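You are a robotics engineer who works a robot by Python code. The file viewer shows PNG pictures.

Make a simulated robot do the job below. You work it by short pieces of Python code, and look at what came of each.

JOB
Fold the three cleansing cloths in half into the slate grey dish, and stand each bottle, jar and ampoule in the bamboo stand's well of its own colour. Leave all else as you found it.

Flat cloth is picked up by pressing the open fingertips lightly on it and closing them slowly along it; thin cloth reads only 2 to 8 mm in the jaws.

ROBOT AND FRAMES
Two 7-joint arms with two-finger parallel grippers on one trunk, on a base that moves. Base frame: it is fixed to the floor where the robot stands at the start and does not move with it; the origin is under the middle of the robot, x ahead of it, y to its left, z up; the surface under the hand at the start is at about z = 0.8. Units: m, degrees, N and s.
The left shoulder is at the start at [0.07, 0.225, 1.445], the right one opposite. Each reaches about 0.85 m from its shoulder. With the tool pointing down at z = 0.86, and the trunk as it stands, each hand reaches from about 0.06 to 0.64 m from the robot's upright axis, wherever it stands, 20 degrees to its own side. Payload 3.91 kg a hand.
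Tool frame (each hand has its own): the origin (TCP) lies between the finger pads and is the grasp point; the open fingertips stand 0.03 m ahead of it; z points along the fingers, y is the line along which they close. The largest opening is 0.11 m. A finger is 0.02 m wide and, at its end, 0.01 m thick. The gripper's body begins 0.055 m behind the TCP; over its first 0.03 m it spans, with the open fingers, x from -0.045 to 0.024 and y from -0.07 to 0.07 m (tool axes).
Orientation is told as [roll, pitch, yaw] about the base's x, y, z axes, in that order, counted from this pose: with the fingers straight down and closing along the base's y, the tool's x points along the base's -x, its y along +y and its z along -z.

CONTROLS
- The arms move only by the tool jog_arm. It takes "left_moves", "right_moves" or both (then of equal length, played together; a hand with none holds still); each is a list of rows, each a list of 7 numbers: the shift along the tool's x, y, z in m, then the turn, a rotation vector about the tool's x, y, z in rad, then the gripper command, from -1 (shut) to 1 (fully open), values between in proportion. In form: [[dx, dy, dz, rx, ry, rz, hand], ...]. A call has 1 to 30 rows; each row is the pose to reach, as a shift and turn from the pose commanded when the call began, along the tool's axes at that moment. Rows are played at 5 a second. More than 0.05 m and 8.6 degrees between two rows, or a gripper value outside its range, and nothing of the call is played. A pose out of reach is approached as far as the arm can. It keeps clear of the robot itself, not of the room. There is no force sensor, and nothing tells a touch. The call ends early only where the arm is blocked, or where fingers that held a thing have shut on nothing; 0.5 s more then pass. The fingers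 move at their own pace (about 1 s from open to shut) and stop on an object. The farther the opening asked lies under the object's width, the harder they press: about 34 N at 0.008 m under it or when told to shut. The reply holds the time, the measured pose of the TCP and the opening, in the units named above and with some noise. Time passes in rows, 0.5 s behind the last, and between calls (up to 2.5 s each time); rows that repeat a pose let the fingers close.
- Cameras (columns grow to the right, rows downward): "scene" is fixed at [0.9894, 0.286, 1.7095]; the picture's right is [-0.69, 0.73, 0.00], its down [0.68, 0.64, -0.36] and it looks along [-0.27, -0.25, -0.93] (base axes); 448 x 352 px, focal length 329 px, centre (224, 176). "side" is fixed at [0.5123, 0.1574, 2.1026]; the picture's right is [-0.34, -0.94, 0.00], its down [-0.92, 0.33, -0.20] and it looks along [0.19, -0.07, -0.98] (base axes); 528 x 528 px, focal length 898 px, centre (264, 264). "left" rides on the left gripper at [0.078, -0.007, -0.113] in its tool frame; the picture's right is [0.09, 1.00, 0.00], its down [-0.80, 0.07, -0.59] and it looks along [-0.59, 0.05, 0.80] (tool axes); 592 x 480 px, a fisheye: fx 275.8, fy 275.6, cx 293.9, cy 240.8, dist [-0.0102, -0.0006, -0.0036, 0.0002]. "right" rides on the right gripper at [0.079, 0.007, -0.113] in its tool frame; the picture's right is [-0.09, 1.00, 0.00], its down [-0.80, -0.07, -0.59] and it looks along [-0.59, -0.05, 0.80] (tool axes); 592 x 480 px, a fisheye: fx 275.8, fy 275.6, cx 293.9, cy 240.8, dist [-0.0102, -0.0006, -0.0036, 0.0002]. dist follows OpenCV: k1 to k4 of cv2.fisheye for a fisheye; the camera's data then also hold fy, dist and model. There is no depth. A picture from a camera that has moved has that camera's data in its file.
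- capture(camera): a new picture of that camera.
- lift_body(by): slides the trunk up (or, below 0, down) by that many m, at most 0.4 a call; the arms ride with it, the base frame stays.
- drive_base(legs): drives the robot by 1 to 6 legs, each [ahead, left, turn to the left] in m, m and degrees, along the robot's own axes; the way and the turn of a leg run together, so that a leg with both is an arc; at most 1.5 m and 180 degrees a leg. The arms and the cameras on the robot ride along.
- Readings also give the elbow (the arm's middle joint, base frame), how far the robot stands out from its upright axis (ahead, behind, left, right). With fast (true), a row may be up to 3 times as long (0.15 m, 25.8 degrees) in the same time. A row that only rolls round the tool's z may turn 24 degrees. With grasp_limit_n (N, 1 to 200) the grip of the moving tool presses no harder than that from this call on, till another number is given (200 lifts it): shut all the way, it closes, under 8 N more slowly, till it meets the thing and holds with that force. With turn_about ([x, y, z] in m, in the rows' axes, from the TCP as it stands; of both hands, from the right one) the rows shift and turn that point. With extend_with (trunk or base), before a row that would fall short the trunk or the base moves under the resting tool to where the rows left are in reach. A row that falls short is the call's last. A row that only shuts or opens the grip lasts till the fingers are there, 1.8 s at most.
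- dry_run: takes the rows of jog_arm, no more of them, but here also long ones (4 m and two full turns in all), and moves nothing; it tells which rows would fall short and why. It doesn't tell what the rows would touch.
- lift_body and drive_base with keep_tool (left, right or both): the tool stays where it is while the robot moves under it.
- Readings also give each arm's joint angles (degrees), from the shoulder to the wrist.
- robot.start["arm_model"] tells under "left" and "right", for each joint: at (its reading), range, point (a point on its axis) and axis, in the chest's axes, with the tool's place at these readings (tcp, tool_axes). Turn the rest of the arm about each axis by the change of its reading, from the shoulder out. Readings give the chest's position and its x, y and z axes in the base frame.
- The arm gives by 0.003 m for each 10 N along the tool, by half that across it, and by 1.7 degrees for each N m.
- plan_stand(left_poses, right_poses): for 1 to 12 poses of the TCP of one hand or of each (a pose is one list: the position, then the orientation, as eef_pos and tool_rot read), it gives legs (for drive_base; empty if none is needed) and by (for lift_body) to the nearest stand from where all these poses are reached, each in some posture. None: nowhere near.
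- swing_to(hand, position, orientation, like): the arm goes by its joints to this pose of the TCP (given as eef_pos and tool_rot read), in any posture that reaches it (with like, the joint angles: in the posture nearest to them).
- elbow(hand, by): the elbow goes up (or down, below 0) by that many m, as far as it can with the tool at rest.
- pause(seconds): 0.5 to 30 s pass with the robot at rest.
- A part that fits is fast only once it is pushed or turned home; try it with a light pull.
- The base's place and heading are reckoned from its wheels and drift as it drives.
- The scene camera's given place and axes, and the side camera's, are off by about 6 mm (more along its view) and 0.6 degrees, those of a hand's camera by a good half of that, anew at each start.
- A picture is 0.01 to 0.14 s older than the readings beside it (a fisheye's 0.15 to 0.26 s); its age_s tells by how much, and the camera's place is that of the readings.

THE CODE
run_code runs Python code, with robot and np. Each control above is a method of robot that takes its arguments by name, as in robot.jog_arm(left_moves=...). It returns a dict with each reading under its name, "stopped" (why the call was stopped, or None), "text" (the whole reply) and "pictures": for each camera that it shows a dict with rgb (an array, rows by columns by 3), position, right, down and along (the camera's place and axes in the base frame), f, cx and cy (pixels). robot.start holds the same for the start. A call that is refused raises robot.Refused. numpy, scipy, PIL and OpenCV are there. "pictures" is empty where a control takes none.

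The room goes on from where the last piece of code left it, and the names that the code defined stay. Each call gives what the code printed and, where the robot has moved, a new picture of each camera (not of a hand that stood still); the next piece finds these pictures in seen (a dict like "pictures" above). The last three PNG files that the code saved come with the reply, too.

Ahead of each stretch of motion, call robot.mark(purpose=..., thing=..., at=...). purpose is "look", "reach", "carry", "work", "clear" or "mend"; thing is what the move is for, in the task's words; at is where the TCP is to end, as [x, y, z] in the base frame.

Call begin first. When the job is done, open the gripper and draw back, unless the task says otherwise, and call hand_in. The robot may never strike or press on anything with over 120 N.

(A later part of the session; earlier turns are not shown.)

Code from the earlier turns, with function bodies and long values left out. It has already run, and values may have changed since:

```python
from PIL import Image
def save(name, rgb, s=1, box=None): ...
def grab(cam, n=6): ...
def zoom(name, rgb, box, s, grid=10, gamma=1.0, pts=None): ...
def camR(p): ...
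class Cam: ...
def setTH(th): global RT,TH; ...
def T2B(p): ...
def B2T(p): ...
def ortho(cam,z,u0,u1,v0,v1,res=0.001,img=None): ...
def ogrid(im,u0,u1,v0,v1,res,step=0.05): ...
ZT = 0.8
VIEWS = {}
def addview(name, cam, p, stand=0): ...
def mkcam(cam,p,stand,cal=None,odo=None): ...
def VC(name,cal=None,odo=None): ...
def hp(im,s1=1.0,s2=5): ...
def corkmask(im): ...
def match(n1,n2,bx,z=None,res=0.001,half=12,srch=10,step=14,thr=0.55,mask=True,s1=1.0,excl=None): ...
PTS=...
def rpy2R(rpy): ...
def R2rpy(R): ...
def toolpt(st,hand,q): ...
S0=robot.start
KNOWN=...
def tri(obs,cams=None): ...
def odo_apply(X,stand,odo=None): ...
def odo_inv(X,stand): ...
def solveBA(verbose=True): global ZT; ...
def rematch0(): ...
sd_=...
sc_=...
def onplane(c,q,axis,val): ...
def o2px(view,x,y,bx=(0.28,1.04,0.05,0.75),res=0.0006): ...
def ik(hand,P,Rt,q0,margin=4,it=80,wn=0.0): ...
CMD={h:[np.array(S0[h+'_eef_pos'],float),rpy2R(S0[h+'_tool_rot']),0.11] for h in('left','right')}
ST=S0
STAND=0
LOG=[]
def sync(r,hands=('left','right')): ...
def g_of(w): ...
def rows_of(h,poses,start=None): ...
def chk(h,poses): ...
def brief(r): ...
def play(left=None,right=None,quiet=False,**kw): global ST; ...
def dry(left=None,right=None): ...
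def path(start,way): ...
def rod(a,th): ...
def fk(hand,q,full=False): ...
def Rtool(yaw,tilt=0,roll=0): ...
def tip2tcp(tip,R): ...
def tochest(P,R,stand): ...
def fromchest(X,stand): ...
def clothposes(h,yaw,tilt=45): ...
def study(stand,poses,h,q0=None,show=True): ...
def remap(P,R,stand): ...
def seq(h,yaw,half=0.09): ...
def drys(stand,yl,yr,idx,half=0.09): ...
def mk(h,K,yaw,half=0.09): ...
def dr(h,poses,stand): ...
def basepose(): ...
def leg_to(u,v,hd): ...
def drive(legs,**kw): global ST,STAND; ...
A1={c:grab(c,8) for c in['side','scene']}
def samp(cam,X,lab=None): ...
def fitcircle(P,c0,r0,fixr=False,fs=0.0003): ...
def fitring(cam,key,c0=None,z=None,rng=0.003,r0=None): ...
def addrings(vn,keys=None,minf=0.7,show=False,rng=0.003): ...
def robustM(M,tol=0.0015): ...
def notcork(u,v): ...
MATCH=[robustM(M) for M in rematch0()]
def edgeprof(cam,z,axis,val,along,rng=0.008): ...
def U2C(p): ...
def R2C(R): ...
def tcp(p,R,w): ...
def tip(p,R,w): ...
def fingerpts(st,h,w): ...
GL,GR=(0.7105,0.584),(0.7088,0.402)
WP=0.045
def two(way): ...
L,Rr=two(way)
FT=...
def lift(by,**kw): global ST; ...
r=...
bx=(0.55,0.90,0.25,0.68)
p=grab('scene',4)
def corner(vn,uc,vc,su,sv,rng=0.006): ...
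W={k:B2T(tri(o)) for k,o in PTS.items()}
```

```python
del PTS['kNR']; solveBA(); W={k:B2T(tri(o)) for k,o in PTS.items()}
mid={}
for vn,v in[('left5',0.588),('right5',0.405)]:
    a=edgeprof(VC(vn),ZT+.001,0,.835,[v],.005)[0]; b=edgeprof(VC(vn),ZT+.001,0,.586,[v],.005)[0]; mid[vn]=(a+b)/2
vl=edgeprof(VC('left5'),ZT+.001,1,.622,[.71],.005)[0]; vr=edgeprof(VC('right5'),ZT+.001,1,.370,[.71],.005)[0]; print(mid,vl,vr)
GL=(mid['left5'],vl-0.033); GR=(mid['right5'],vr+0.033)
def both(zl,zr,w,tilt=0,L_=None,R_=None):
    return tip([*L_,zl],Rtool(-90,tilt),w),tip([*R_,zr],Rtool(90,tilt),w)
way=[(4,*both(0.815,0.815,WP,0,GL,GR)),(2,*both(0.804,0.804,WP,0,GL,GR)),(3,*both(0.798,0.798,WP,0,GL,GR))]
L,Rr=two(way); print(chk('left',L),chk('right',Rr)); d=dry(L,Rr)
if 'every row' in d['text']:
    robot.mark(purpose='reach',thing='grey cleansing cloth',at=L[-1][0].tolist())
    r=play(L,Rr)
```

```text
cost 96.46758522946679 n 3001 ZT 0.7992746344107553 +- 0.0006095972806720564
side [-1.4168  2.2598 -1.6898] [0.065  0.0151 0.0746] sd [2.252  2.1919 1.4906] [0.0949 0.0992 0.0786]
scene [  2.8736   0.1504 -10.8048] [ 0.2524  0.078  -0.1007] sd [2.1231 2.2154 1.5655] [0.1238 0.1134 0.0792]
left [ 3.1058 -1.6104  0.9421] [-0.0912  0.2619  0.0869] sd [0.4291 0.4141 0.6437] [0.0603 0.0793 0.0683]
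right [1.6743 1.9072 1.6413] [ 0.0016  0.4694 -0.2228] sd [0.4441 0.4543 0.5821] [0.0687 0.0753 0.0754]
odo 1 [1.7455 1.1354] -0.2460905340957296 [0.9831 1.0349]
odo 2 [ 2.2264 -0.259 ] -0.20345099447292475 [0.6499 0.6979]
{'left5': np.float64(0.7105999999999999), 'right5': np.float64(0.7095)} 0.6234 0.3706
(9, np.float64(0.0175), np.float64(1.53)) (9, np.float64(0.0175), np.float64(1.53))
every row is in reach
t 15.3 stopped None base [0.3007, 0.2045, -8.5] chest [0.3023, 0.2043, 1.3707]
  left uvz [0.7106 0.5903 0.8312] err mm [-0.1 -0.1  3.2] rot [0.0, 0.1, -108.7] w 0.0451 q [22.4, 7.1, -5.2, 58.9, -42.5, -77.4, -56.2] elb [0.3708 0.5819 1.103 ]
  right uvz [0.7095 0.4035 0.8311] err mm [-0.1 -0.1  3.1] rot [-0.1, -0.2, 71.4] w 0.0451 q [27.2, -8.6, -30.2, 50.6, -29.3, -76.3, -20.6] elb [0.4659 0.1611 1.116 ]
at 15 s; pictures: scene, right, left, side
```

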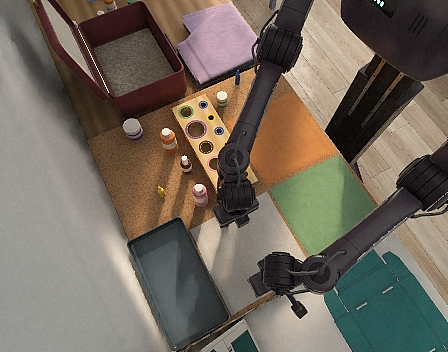

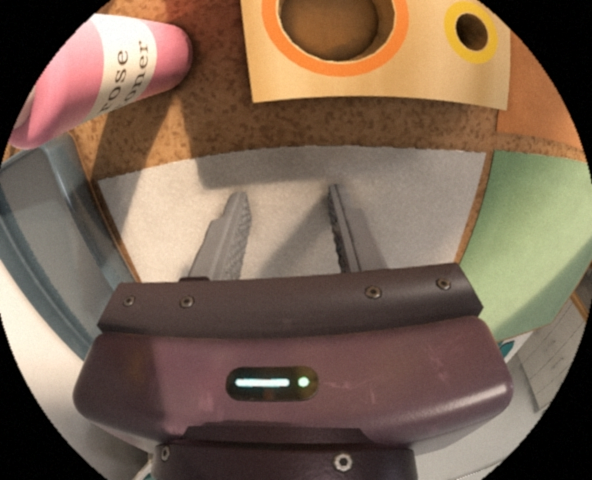

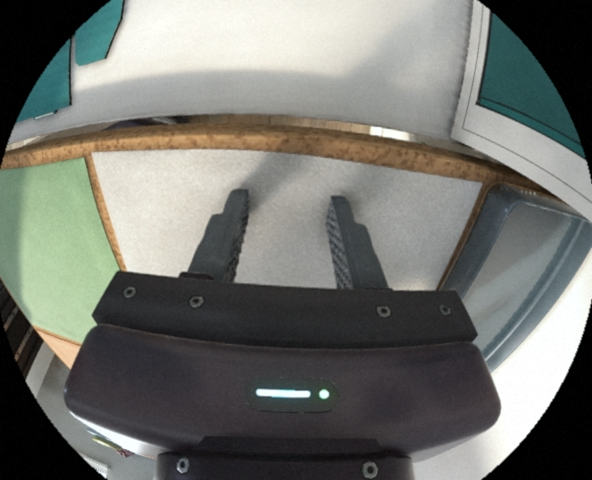

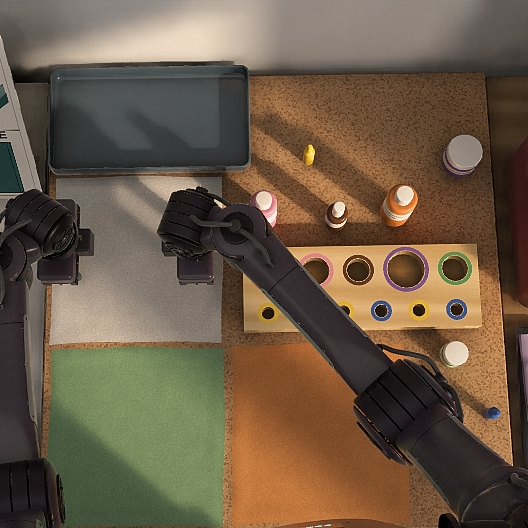

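```python
def pinchrows(h,ws): return [(CMD[h][0],CMD[h][1],w) for w in ws]
WS=[0.040,0.035,0.030,0.025,0.020,0.015,0,0,0]
robot.mark(purpose='work',thing='grey cleansing cloth',at=CMD['left'][0].tolist())
r=play(pinchrows('left',WS),pinchrows('right',WS))
def hands(name='a.png',box=(60,60,540,310),s=2.6,gamma=0.9):
    pl,pr=grab('left',3),grab('right',3)
    Image.fromarray(np.vstack([zoom(None,p['rgb'],box,s,grid=20,gamma=gamma) for p in(pl,pr)])).save(name); return pl,pr
pl,pr=hands()
```

```text
t 19.3 stopped None base [0.3007, 0.2045, -8.5] chest [0.3026, 0.2043, 1.3704]
  left uvz [0.7111 0.5903 0.8312] err mm [ 0.4 -0.2  3.2] rot [0.2, 0.2, -108.6] w 0.0021 q [22.3, 7.2, -5.4, 59.2, -42.4, -77.3, -56.1] elb [0.3698 0.5817 1.103 ]
  right uvz [0.7097 0.4037 0.831 ] err mm [0.2 0.1 3. ] rot [-0.2, -0.1, 71.5] w 0.0021 q [27.3, -8.6, -30.3, 50.6, -29.3, -76.4, -20.6] elb [0.4659 0.1611 1.116 ]
at 19 s; pictures: scene, right, left, side, a.png
```

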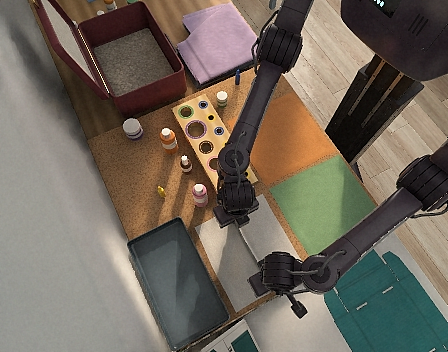

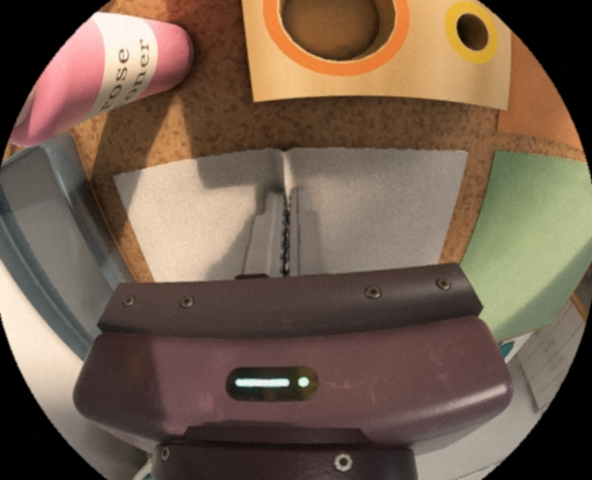

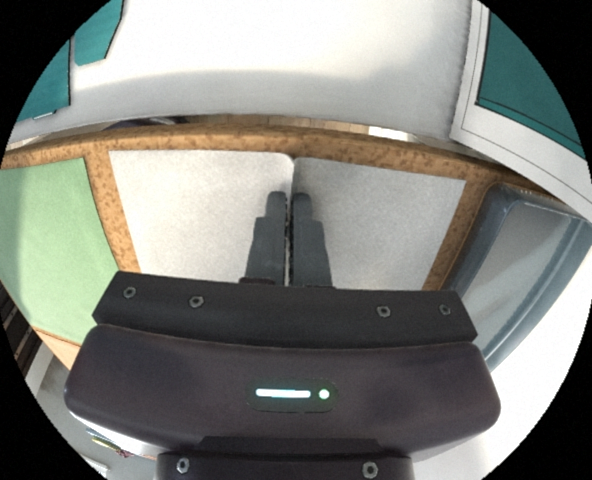

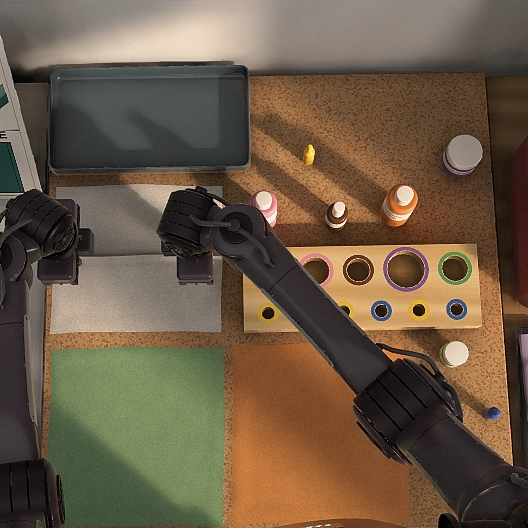

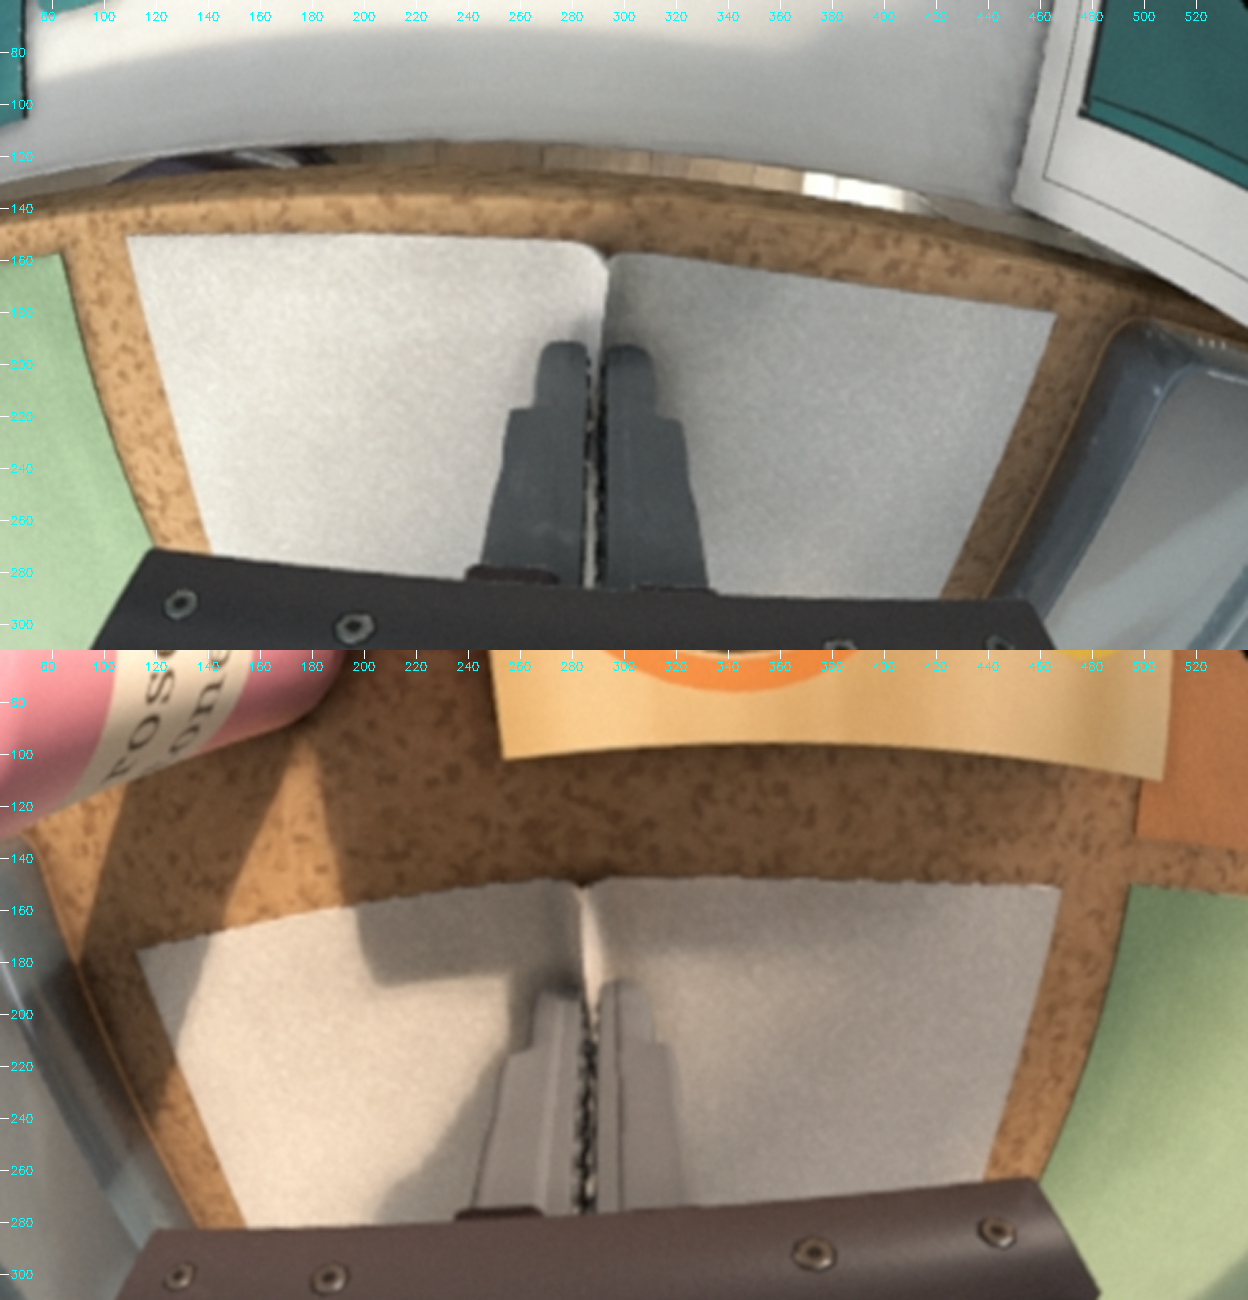

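```python
for vn,p,v in[('l',mkcam('left',pl,STAND),0.588),('r',mkcam('right',pr,STAND),0.405)]:
    print(vn,edgeprof(p,ZT+.001,0,.820,[v],.008),edgeprof(p,ZT+.001,0,.600,[v],.008))
for k in sd_: print(k,B2T(VC('side0').onz(np.array(sd_[k]),0.83))[:,:2].ravel(),B2T(VC('scene0').onz(np.array(sc_[k]),0.83))[:,:2].ravel())
VD=0.477; HALF=(GL[1]-GR[1])/2; V0=(GL[1]+GR[1])/2; print(HALF,V0)
def pair(u,v,z,tilt,w,half=None):
    half=HALF if half is None else half
    return tip([u,v+half,z],Rtool(-90,tilt),w),tip([u,v-half,z],Rtool(90,tilt),w)
way=[(4,*pair(0.711,V0,0.86,2,0)),(5,*pair(0.735,V0,0.955,14,0)),(5,*pair(0.86,V0-0.01,0.975,33,0)),(6,*pair(0.96,VD,0.955,45,0))]
L,Rr=two(way); print(chk('left',L),chk('right',Rr)); d=dry(L,Rr)
if 'every row' in d['text']:
    robot.mark(purpose='carry',thing='grey cleansing cloth',at=L[-1][0].tolist())
    r=play(L,Rr); pl,pr=hands(box=(0,0,592,330),s=2.1)
```

```text
l [0.8236] [0.6012]
r [0.8218] [0.5998]
far [1.0012 0.578  1.0009 0.3574] [1.001  0.3558 1.0022 0.5987]
near [0.8412 0.5742 0.8422 0.3588] [0.8415 0.3598 0.8392 0.6024]
left [0.9715 0.6283 0.8623 0.627 ] [0.968  0.6291 0.8683 0.6274]
right [0.9725 0.3288 0.8575 0.3284] [0.9712 0.3285 0.8673 0.3287]
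0.09339999999999998 0.49699999999999994
(20, np.float64(0.0286), np.float64(3.8)) (20, np.float64(0.0286), np.float64(3.8))
every row is in reach
t 26.5 stopped None base [0.3008, 0.2045, -8.5] chest [0.307, 0.2037, 1.3696]
  left uvz [0.9386 0.5703 0.9755] err mm [-0.2 -0.  -0.7] rot [44.9, 0.0, -108.6] w 0.0021 q [40.0, 9.5, -24.8, 52.6, -17.1, -39.9, -60.0] elb [0.4416 0.6005 1.154 ]
  right uvz [0.9382 0.3834 0.9753] err mm [-0.6 -0.  -0.9] rot [-44.7, 0.1, 71.5] w 0.0021 q [76.5, -0.4, -110.3, 43.5, -39.4, -32.4, 50.5] elb [0.6092 0.1527 1.293 ]
at 27 s; pictures: scene, right, left, side, a.png
```

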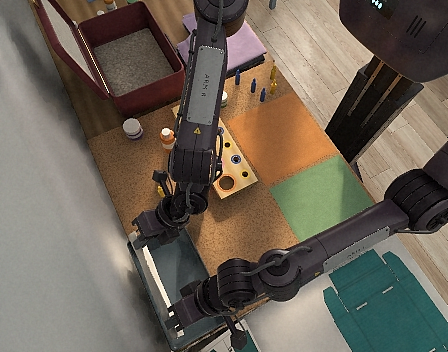

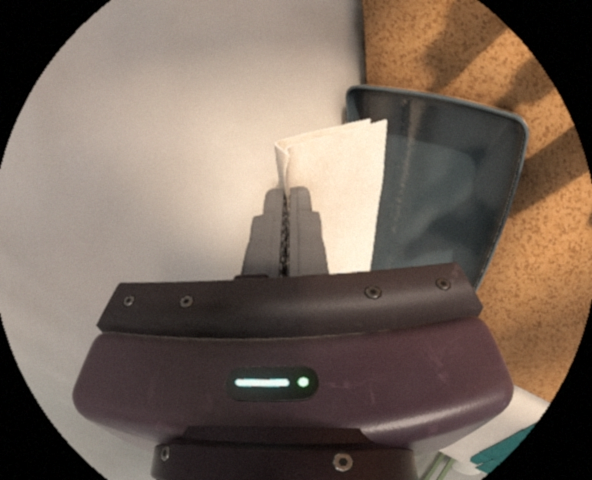

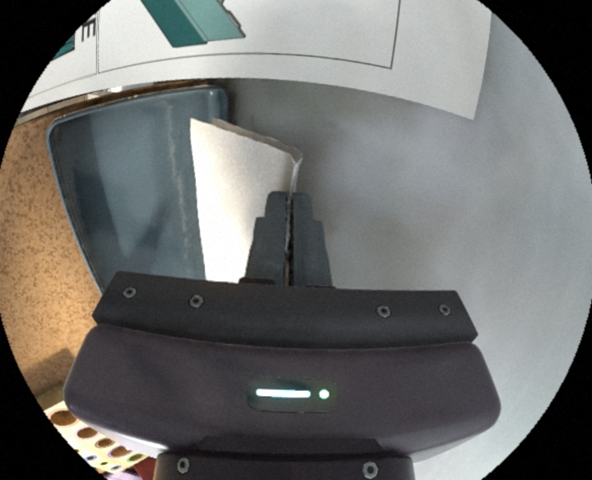

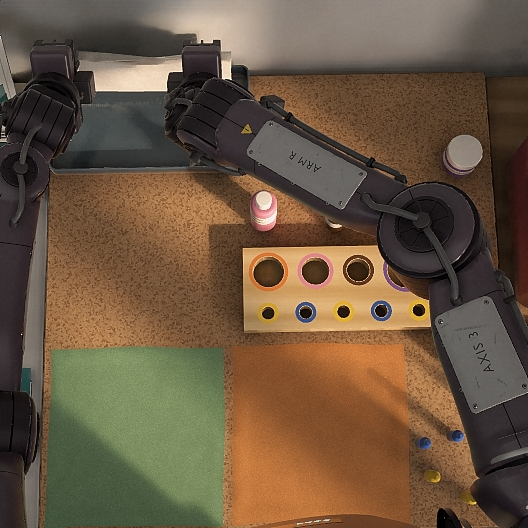

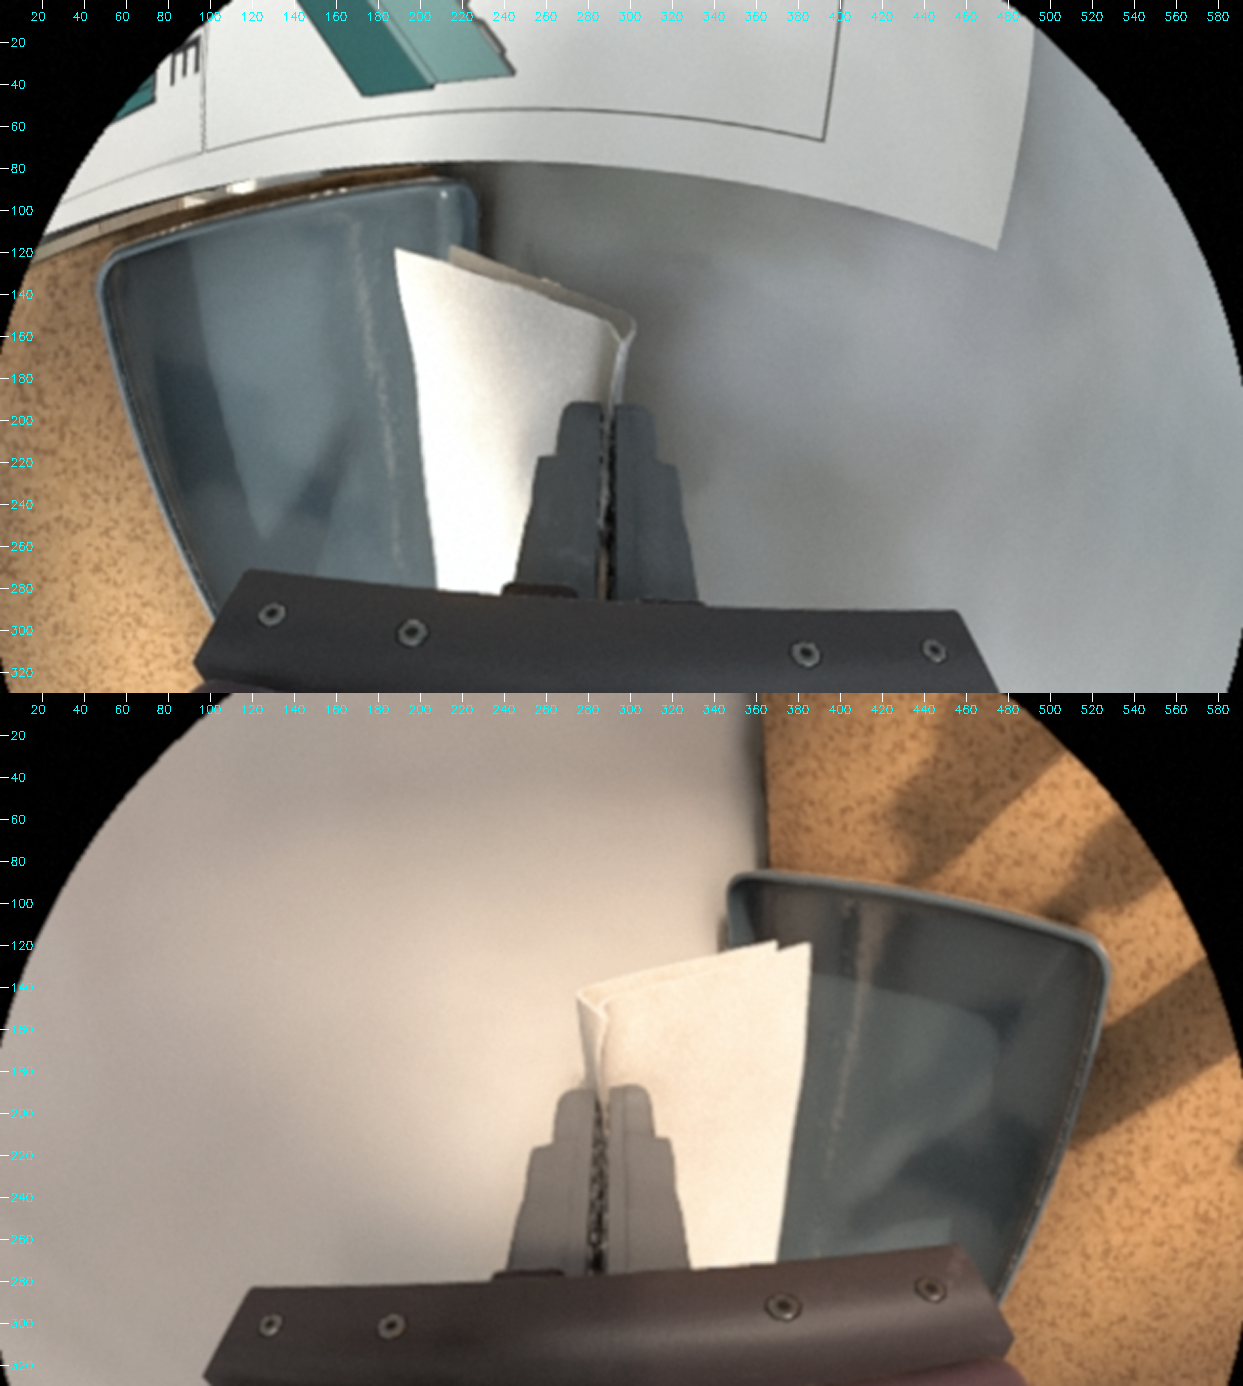

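```python
cl,cr=mkcam('left',pl,STAND),mkcam('right',pr,STAND)
for n,q in[('near',(188.5,118)),('far',(215,117)),('ridge',(297,163)),('bulge',(302,152))]: print('L',n,onplane(cl,q,1,VD+0.126))
for n,q in[('near',(386,119)),('far',(370,118)),('ridge',(288,152)),('bulge',(275,143))]: print('R',n,onplane(cr,q,1,VD-0.126))
print('card top',onplane(cl,(474.5,118.5),1,0.645),onplane(cl,(474.5,118.5),1,0.655),'cam',B2T(cl.t),B2T(cr.t))
bx=(0.80,1.04,0.28,0.68)
Image.fromarray(np.vstack([ogrid(ortho(c,0.803,*bx,0.0005),*bx,0.0005,0.02) for c in(cl,cr)])).save('a.png')
p=grab('scene',4); zoom('b.png',p['rgb'],(110,200,260,352),7,gamma=0.7)
```

```text
L near [0.9599 0.603  0.8256]
L far [0.9783 0.603  0.8406]
L ridge [0.9518 0.603  0.9649]
L bulge [0.9668 0.603  0.954 ]
R near [0.9521 0.351  0.8503]
R far [0.9631 0.351  0.8567]
R ridge [0.9516 0.351  0.9577]
R bulge [0.9706 0.351  0.9495]
card top [0.9683 0.645  1.0348] [0.7288 0.655  1.0694] cam [0.8581 0.6496 1.0507] [0.8529 0.3081 1.0487]
at 28 s; pictures: a.png, b.png
```

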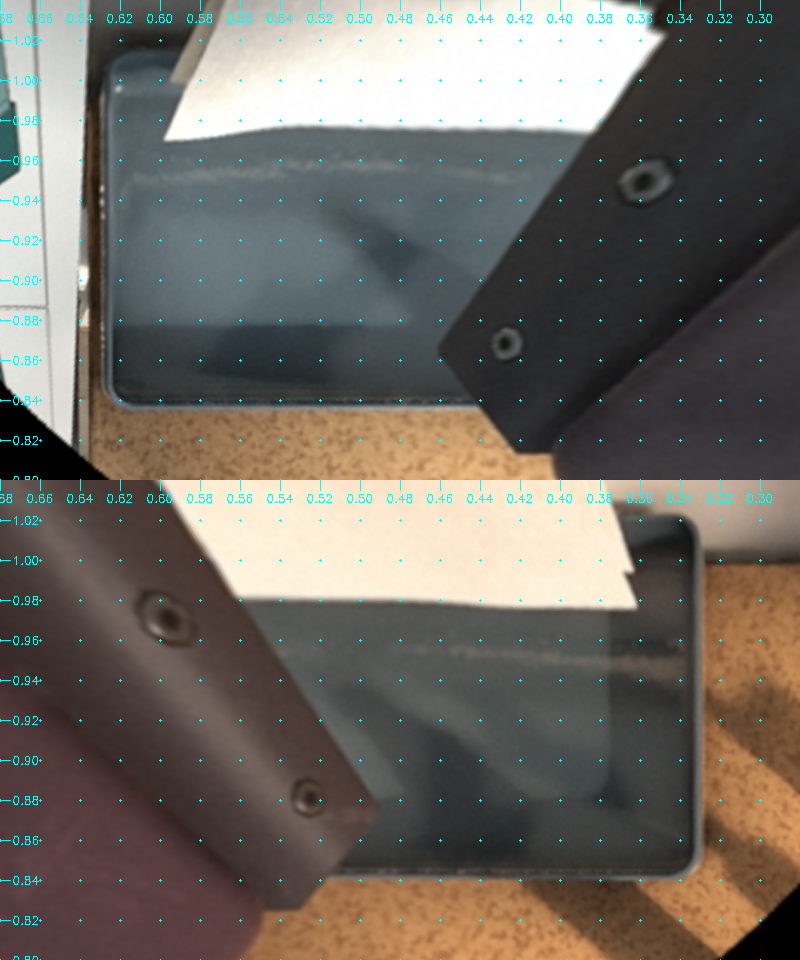

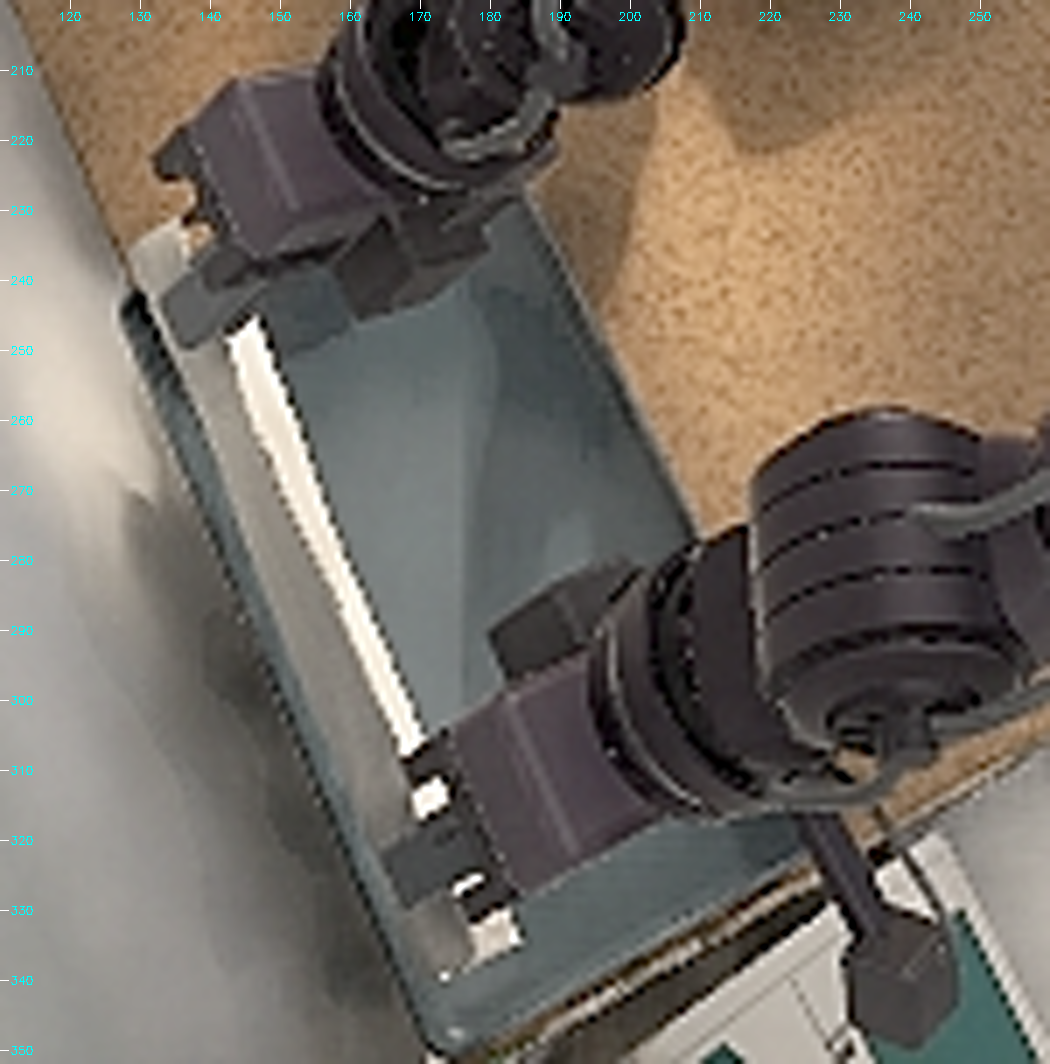

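```python
VD=0.478
def layway(dz=0.0,du=0.0):
    return [(3,*pair(0.970+du,VD,0.938+dz,45,0)),(2,*pair(0.978+du,VD,0.920+dz,45,0)),(3,*pair(0.960+du,VD,0.908+dz,41,0)),(3,*pair(0.936+du,VD,0.886+dz,34,0)),
            (3,*pair(0.908+du,VD,0.855+dz,25,0)),(3,*pair(0.886+du,VD,0.828+dz,18,0)),(2,*pair(0.880+du,VD,0.818+dz,15,0))]
L,Rr=two(layway()); print(chk('left',L),chk('right',Rr)); d=dry(L,Rr)
if 'every row' in d['text']:
    robot.mark(purpose='work',thing='grey cleansing cloth',at=L[-1][0].tolist())
    r=play(L,Rr); pl,pr=hands(box=(0,0,592,330),s=2.1)
```

```text
(19, np.float64(0.013), np.float64(3.0)) (19, np.float64(0.013), np.float64(3.0))
left hand would fall short: row 19 (row 19: the arm is stretched; short by 0.004 m and 2.0 degrees; the last pose is in reach with the trunk moved by -0.15 m; with extend_with the robot looks for a place from which the rows are in reach)
right hand would fall short: row 18, 19 (row 18: the arm is stretched; short by 0.007 m and 1.0 degrees; the last pose is in reach with the trunk moved by -0.15 m; with extend_with the robot looks for a place from which the rows are in reach)
at 28 s; pictures: scene, side
```

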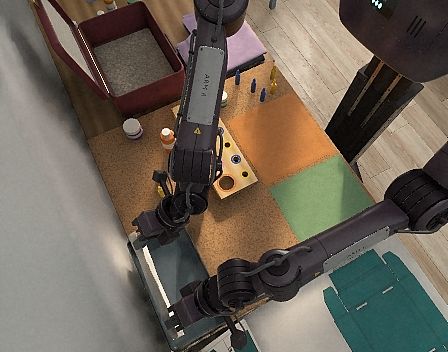

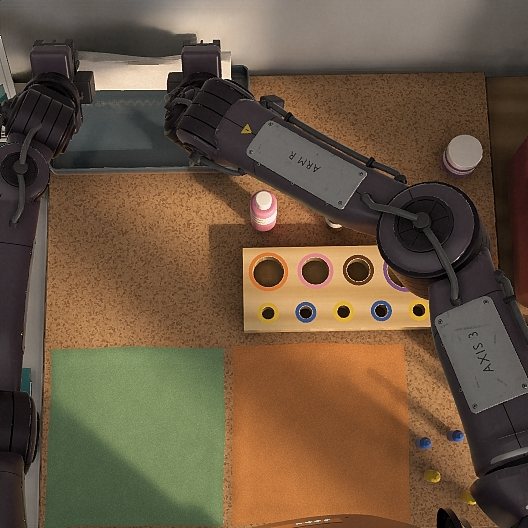

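```python
def layway(dz=0.0,du=0.0):
    return [(3,*pair(0.970+du,VD,0.938+dz,45,0)),(2,*pair(0.978+du,VD,0.920+dz,46,0)),(3,*pair(0.960+du,VD,0.908+dz,42,0)),(3,*pair(0.936+du,VD,0.886+dz,37,0)),
            (3,*pair(0.908+du,VD,0.855+dz,30,0)),(3,*pair(0.887+du,VD,0.830+dz,25,0)),(2,*pair(0.882+du,VD,0.821+dz,23.5,0))]
L,Rr=two(layway()); print(chk('left',L),chk('right',Rr)); d=dry(L,Rr)
if 'every row' in d['text']:
    robot.mark(purpose='work',thing='grey cleansing cloth',at=L[-1][0].tolist())
    r=play(L,Rr); pl,pr=hands(box=(0,0,592,330),s=2.1)
```

```text
(19, np.float64(0.0134), np.float64(2.33)) (19, np.float64(0.0134), np.float64(2.33))
every row is in reach
t 32.9 stopped None base [0.3007, 0.2045, -8.5] chest [0.3067, 0.2039, 1.3697]
  left uvz [0.8702 0.5713 0.8483] err mm [ 0.1 -0.1 -0.2] rot [23.8, 0.2, -108.9] w 0.0021 q [42.3, 4.8, -23.2, 32.3, -21.4, -44.2, -63.2] elb [0.4552 0.5788 1.161 ]
  right uvz [0.8719 0.3858 0.8463] err mm [ 2.1  0.6 -2.2] rot [-23.4, 0.0, 71.5] w 0.0021 q [57.3, -14.5, -67.0, 7.5, -29.5, -34.6, 0.7] elb [0.551  0.2153 1.222 ]
at 33 s; pictures: scene, right, left, side, a.png
```

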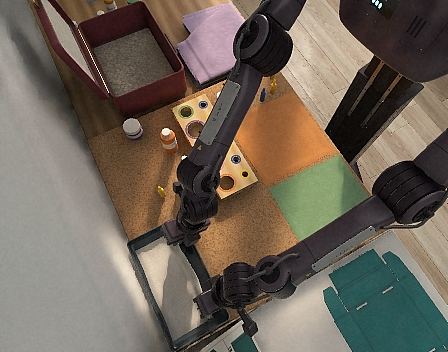

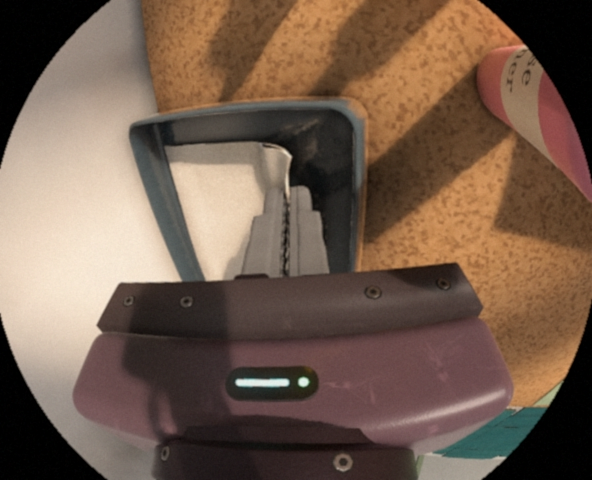

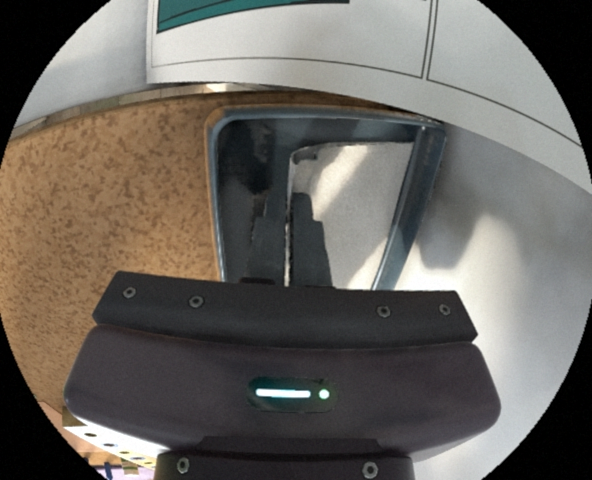

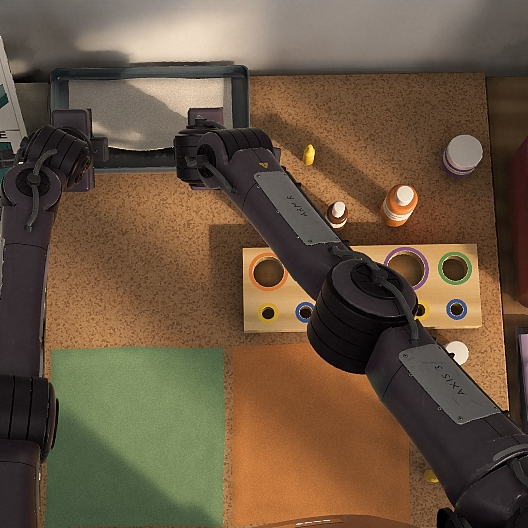

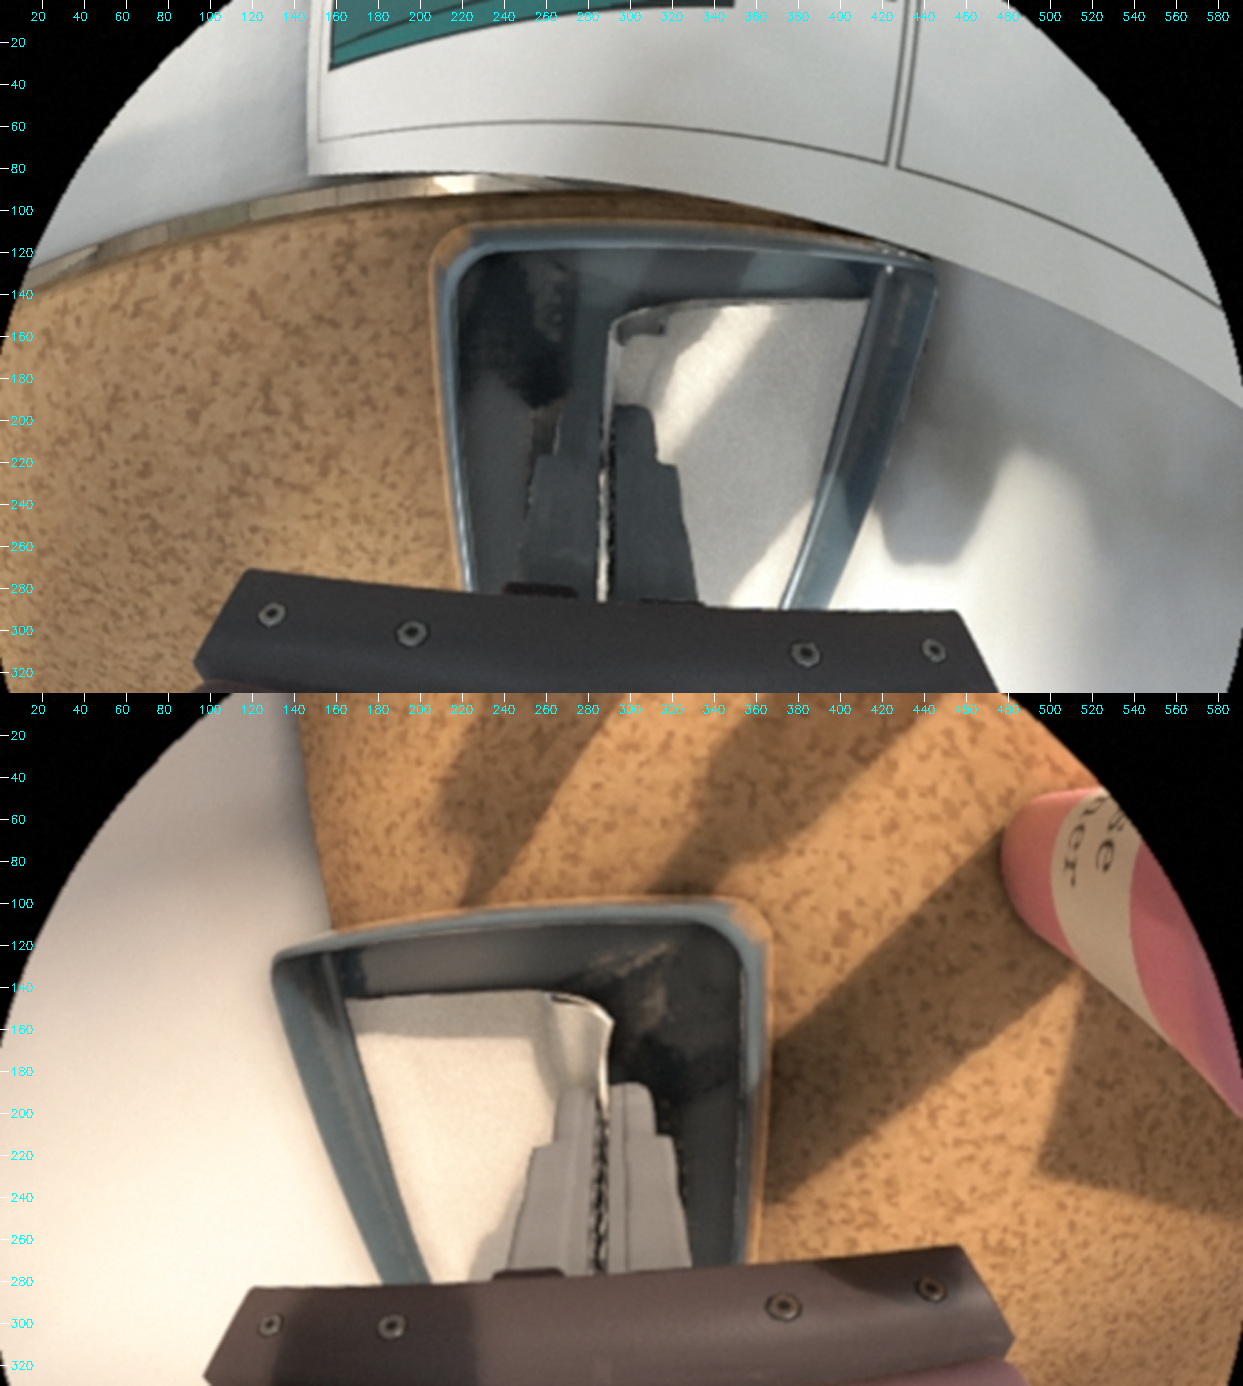

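```python
cl,cr=mkcam('left',pl,STAND),mkcam('right',pr,STAND)
print('far edge',B2T(cl.onz(np.array([413.5,142.]),0.806)),B2T(cr.onz(np.array([164.5,146.]),0.806)))
def relway(dz=0.0,du=0.0):
    return [(1,*pair(0.882+du,VD,0.821+dz,23.5,0.018)),(3,*pair(0.882+du,VD,0.8215+dz,23.5,0.018)),(3,*pair(0.872+du,VD,0.850+dz,23.5,0.022)),(3,*pair(0.845,VD,0.895,22,0.04)),(4,*pair(0.76,VD+0.008,0.915,16,WP))]
L,Rr=two(relway()); print(chk('left',L),chk('right',Rr)); d=dry(L,Rr)
if 'every row' in d['text']:
    robot.mark(purpose='clear',thing='grey cleansing cloth',at=L[-1][0].tolist())
    r=play(L,Rr)
    def dishview(name='a.png'):
        bx=(0.80,1.04,0.29,0.67)
        Image.fromarray(np.vstack([ogrid(ortho(mkcam(c,grab(c,5),0),0.807,*bx,0.0004),*bx,0.0004,0.02) for c in('side','scene')])).save(name)
    dishview()
```

```text
far edge [0.9912 0.6074 0.806 ] [0.994  0.3552 0.806 ]
(14, np.float64(0.0284), np.float64(1.5)) (14, np.float64(0.0284), np.float64(1.5))
every row is in reach
t 37.6 stopped None base [0.3007, 0.2045, -8.5] chest [0.3056, 0.204, 1.3701]
  left uvz [0.7525 0.5798 0.9428] err mm [ 0.8  0.1 -1. ] rot [15.8, 0.1, -108.5] w 0.0451 q [19.5, 5.1, 0.3, 80.4, -53.5, -80.4, -47.3] elb [0.3588 0.5704 1.095 ]
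  right uvz [0.7518 0.3924 0.9428] err mm [-0.  -0.2 -1. ] rot [-16.2, -0.1, 71.6] w 0.0451 q [42.6, 3.1, -48.3, 65.6, -72.8, -69.6, 35.1] elb [0.537  0.1166 1.158 ]
at 38 s; pictures: scene, right, left, side, a.png
```

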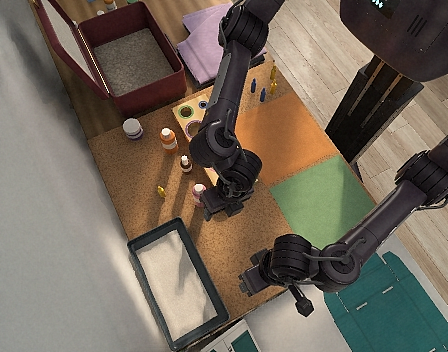

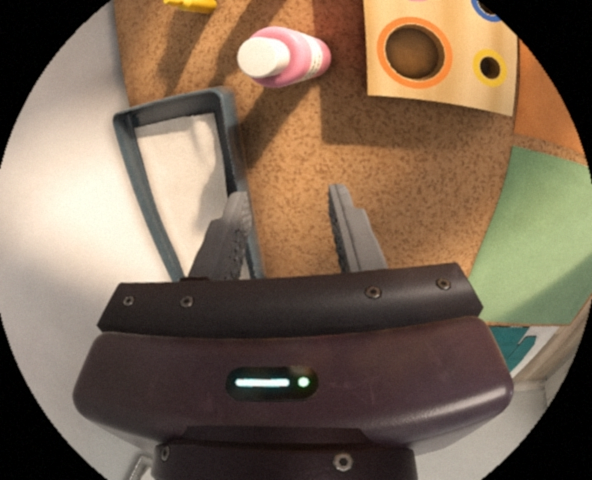

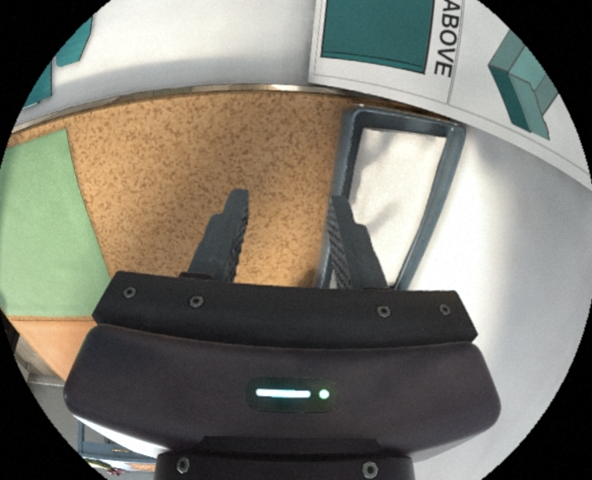

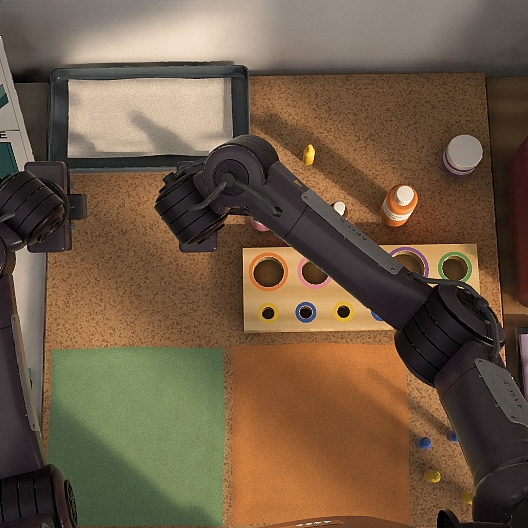

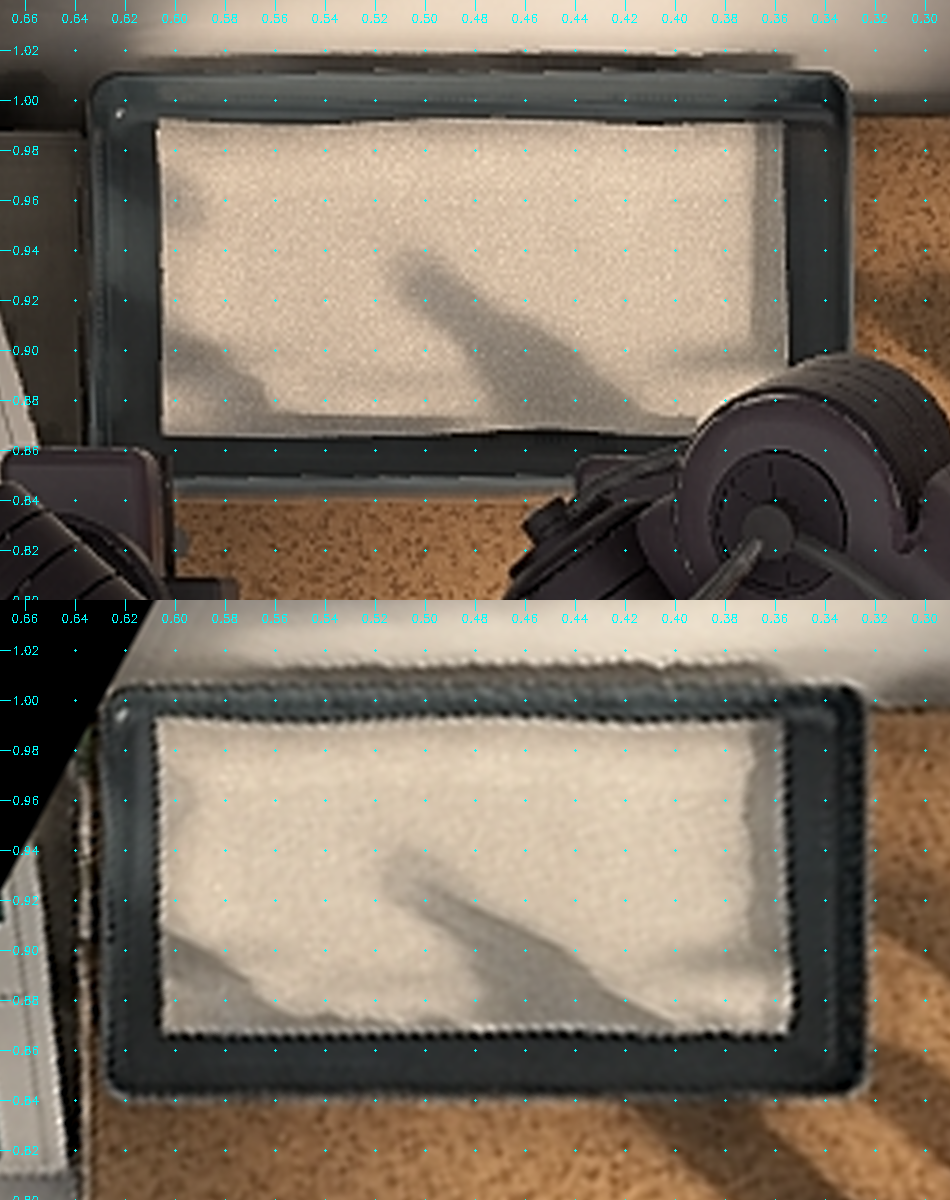

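```python
def clothgrip(vl0,vr0,near_view):
    c=mkcam('side',A1['side'],0)
    vl=edgeprof(c,ZT+.001,1,vl0,[.452],.005)[0]; vr=edgeprof(c,ZT+.001,1,vr0,[.452],.005)[0]
    vs=[vl-0.033,vr+0.033]; far=edgeprof(c,ZT+.001,0,.577,vs,.005); near=edgeprof(VC(near_view),ZT+.001,0,.328,vs,.005); print(vl,vr,far,near)
    return ((far[0]+near[0])/2,vs[0]),((far[1]+near[1])/2,vs[1])
GL,GR=clothgrip(.622,.371,'left2'); OL,OR=clothgrip(.360,.109,'left0'); print(GL,GR,OL,OR)
HALF=(GL[1]-GR[1])/2; V0=(GL[1]+GR[1])/2
way=[(6,*pair(0.56,V0,0.885,9,WP)),(5,*both(0.825,0.825,WP,0,(GL[0]+0.003,GL[1]),(GR[0]+0.003,GR[1]))),(3,*both(0.805,0.805,WP,0,GL,GR)),(3,*both(0.798,0.798,WP,0,GL,GR))]
L,Rr=two(way); print(chk('left',L),chk('right',Rr)); d=dry(L,Rr)
def carryway(u0,v0):
    return [(4,*pair(u0+0.003,v0,0.86,3,0)),(5,*pair(u0+0.045,v0,0.95,18,0)),(6,*pair(0.74,v0-0.008,0.975,30,0)),(8,*pair(0.96,VD,0.958,45,0))]
L2=[L[-1]]+[w[1] for w in carryway(0.452,V0)]; R2=[Rr[-1]]+[w[2] for w in carryway(0.452,V0)]
d2=dry([L[5],L[10]]+L2,[Rr[5],Rr[10]]+R2)
if 'every row' in d['text'] and 'every row' in d2['text']:
    robot.mark(purpose='reach',thing='green cleansing cloth',at=L[-1][0].tolist())
    r=play(L,Rr)
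```

```text
0.6224 0.3702 [0.5772 0.5756] [0.3268 0.3256]
0.35919999999999996 0.10779999999999999 [0.5774 0.576 ] [0.3288 0.3272]
(np.float64(0.45199999999999996), np.float64(0.5893999999999999)) (np.float64(0.4506), np.float64(0.4032)) (np.float64(0.45309999999999995), np.float64(0.32619999999999993)) (np.float64(0.4516), np.float64(0.14079999999999998))
(17, np.float64(0.0443), np.float64(1.8)) (17, np.float64(0.0443), np.float64(1.8))
every row is in reach
every row is in reach
t 42.4 stopped None base [0.3007, 0.2045, -8.5] chest [0.3004, 0.2045, 1.3703]
  left uvz [0.4517 0.5902 0.8313] err mm [-0.1  0.9  3.3] rot [0.1, 0.3, -108.4] w 0.0451 q [-26.6, 8.6, 9.7, 107.6, -56.2, -75.9, -49.5] elb [0.1249 0.5503 1.097 ]
  right uvz [0.4502 0.4027 0.8303] err mm [-0.6 -0.3  2.3] rot [0.1, 0.0, 71.4] w 0.0451 q [-1.8, 5.6, -56.5, 91.0, -19.4, -85.1, -3.8] elb [0.3314 0.0691 1.07  ]
at 42 s; pictures: scene, right, left, side
```

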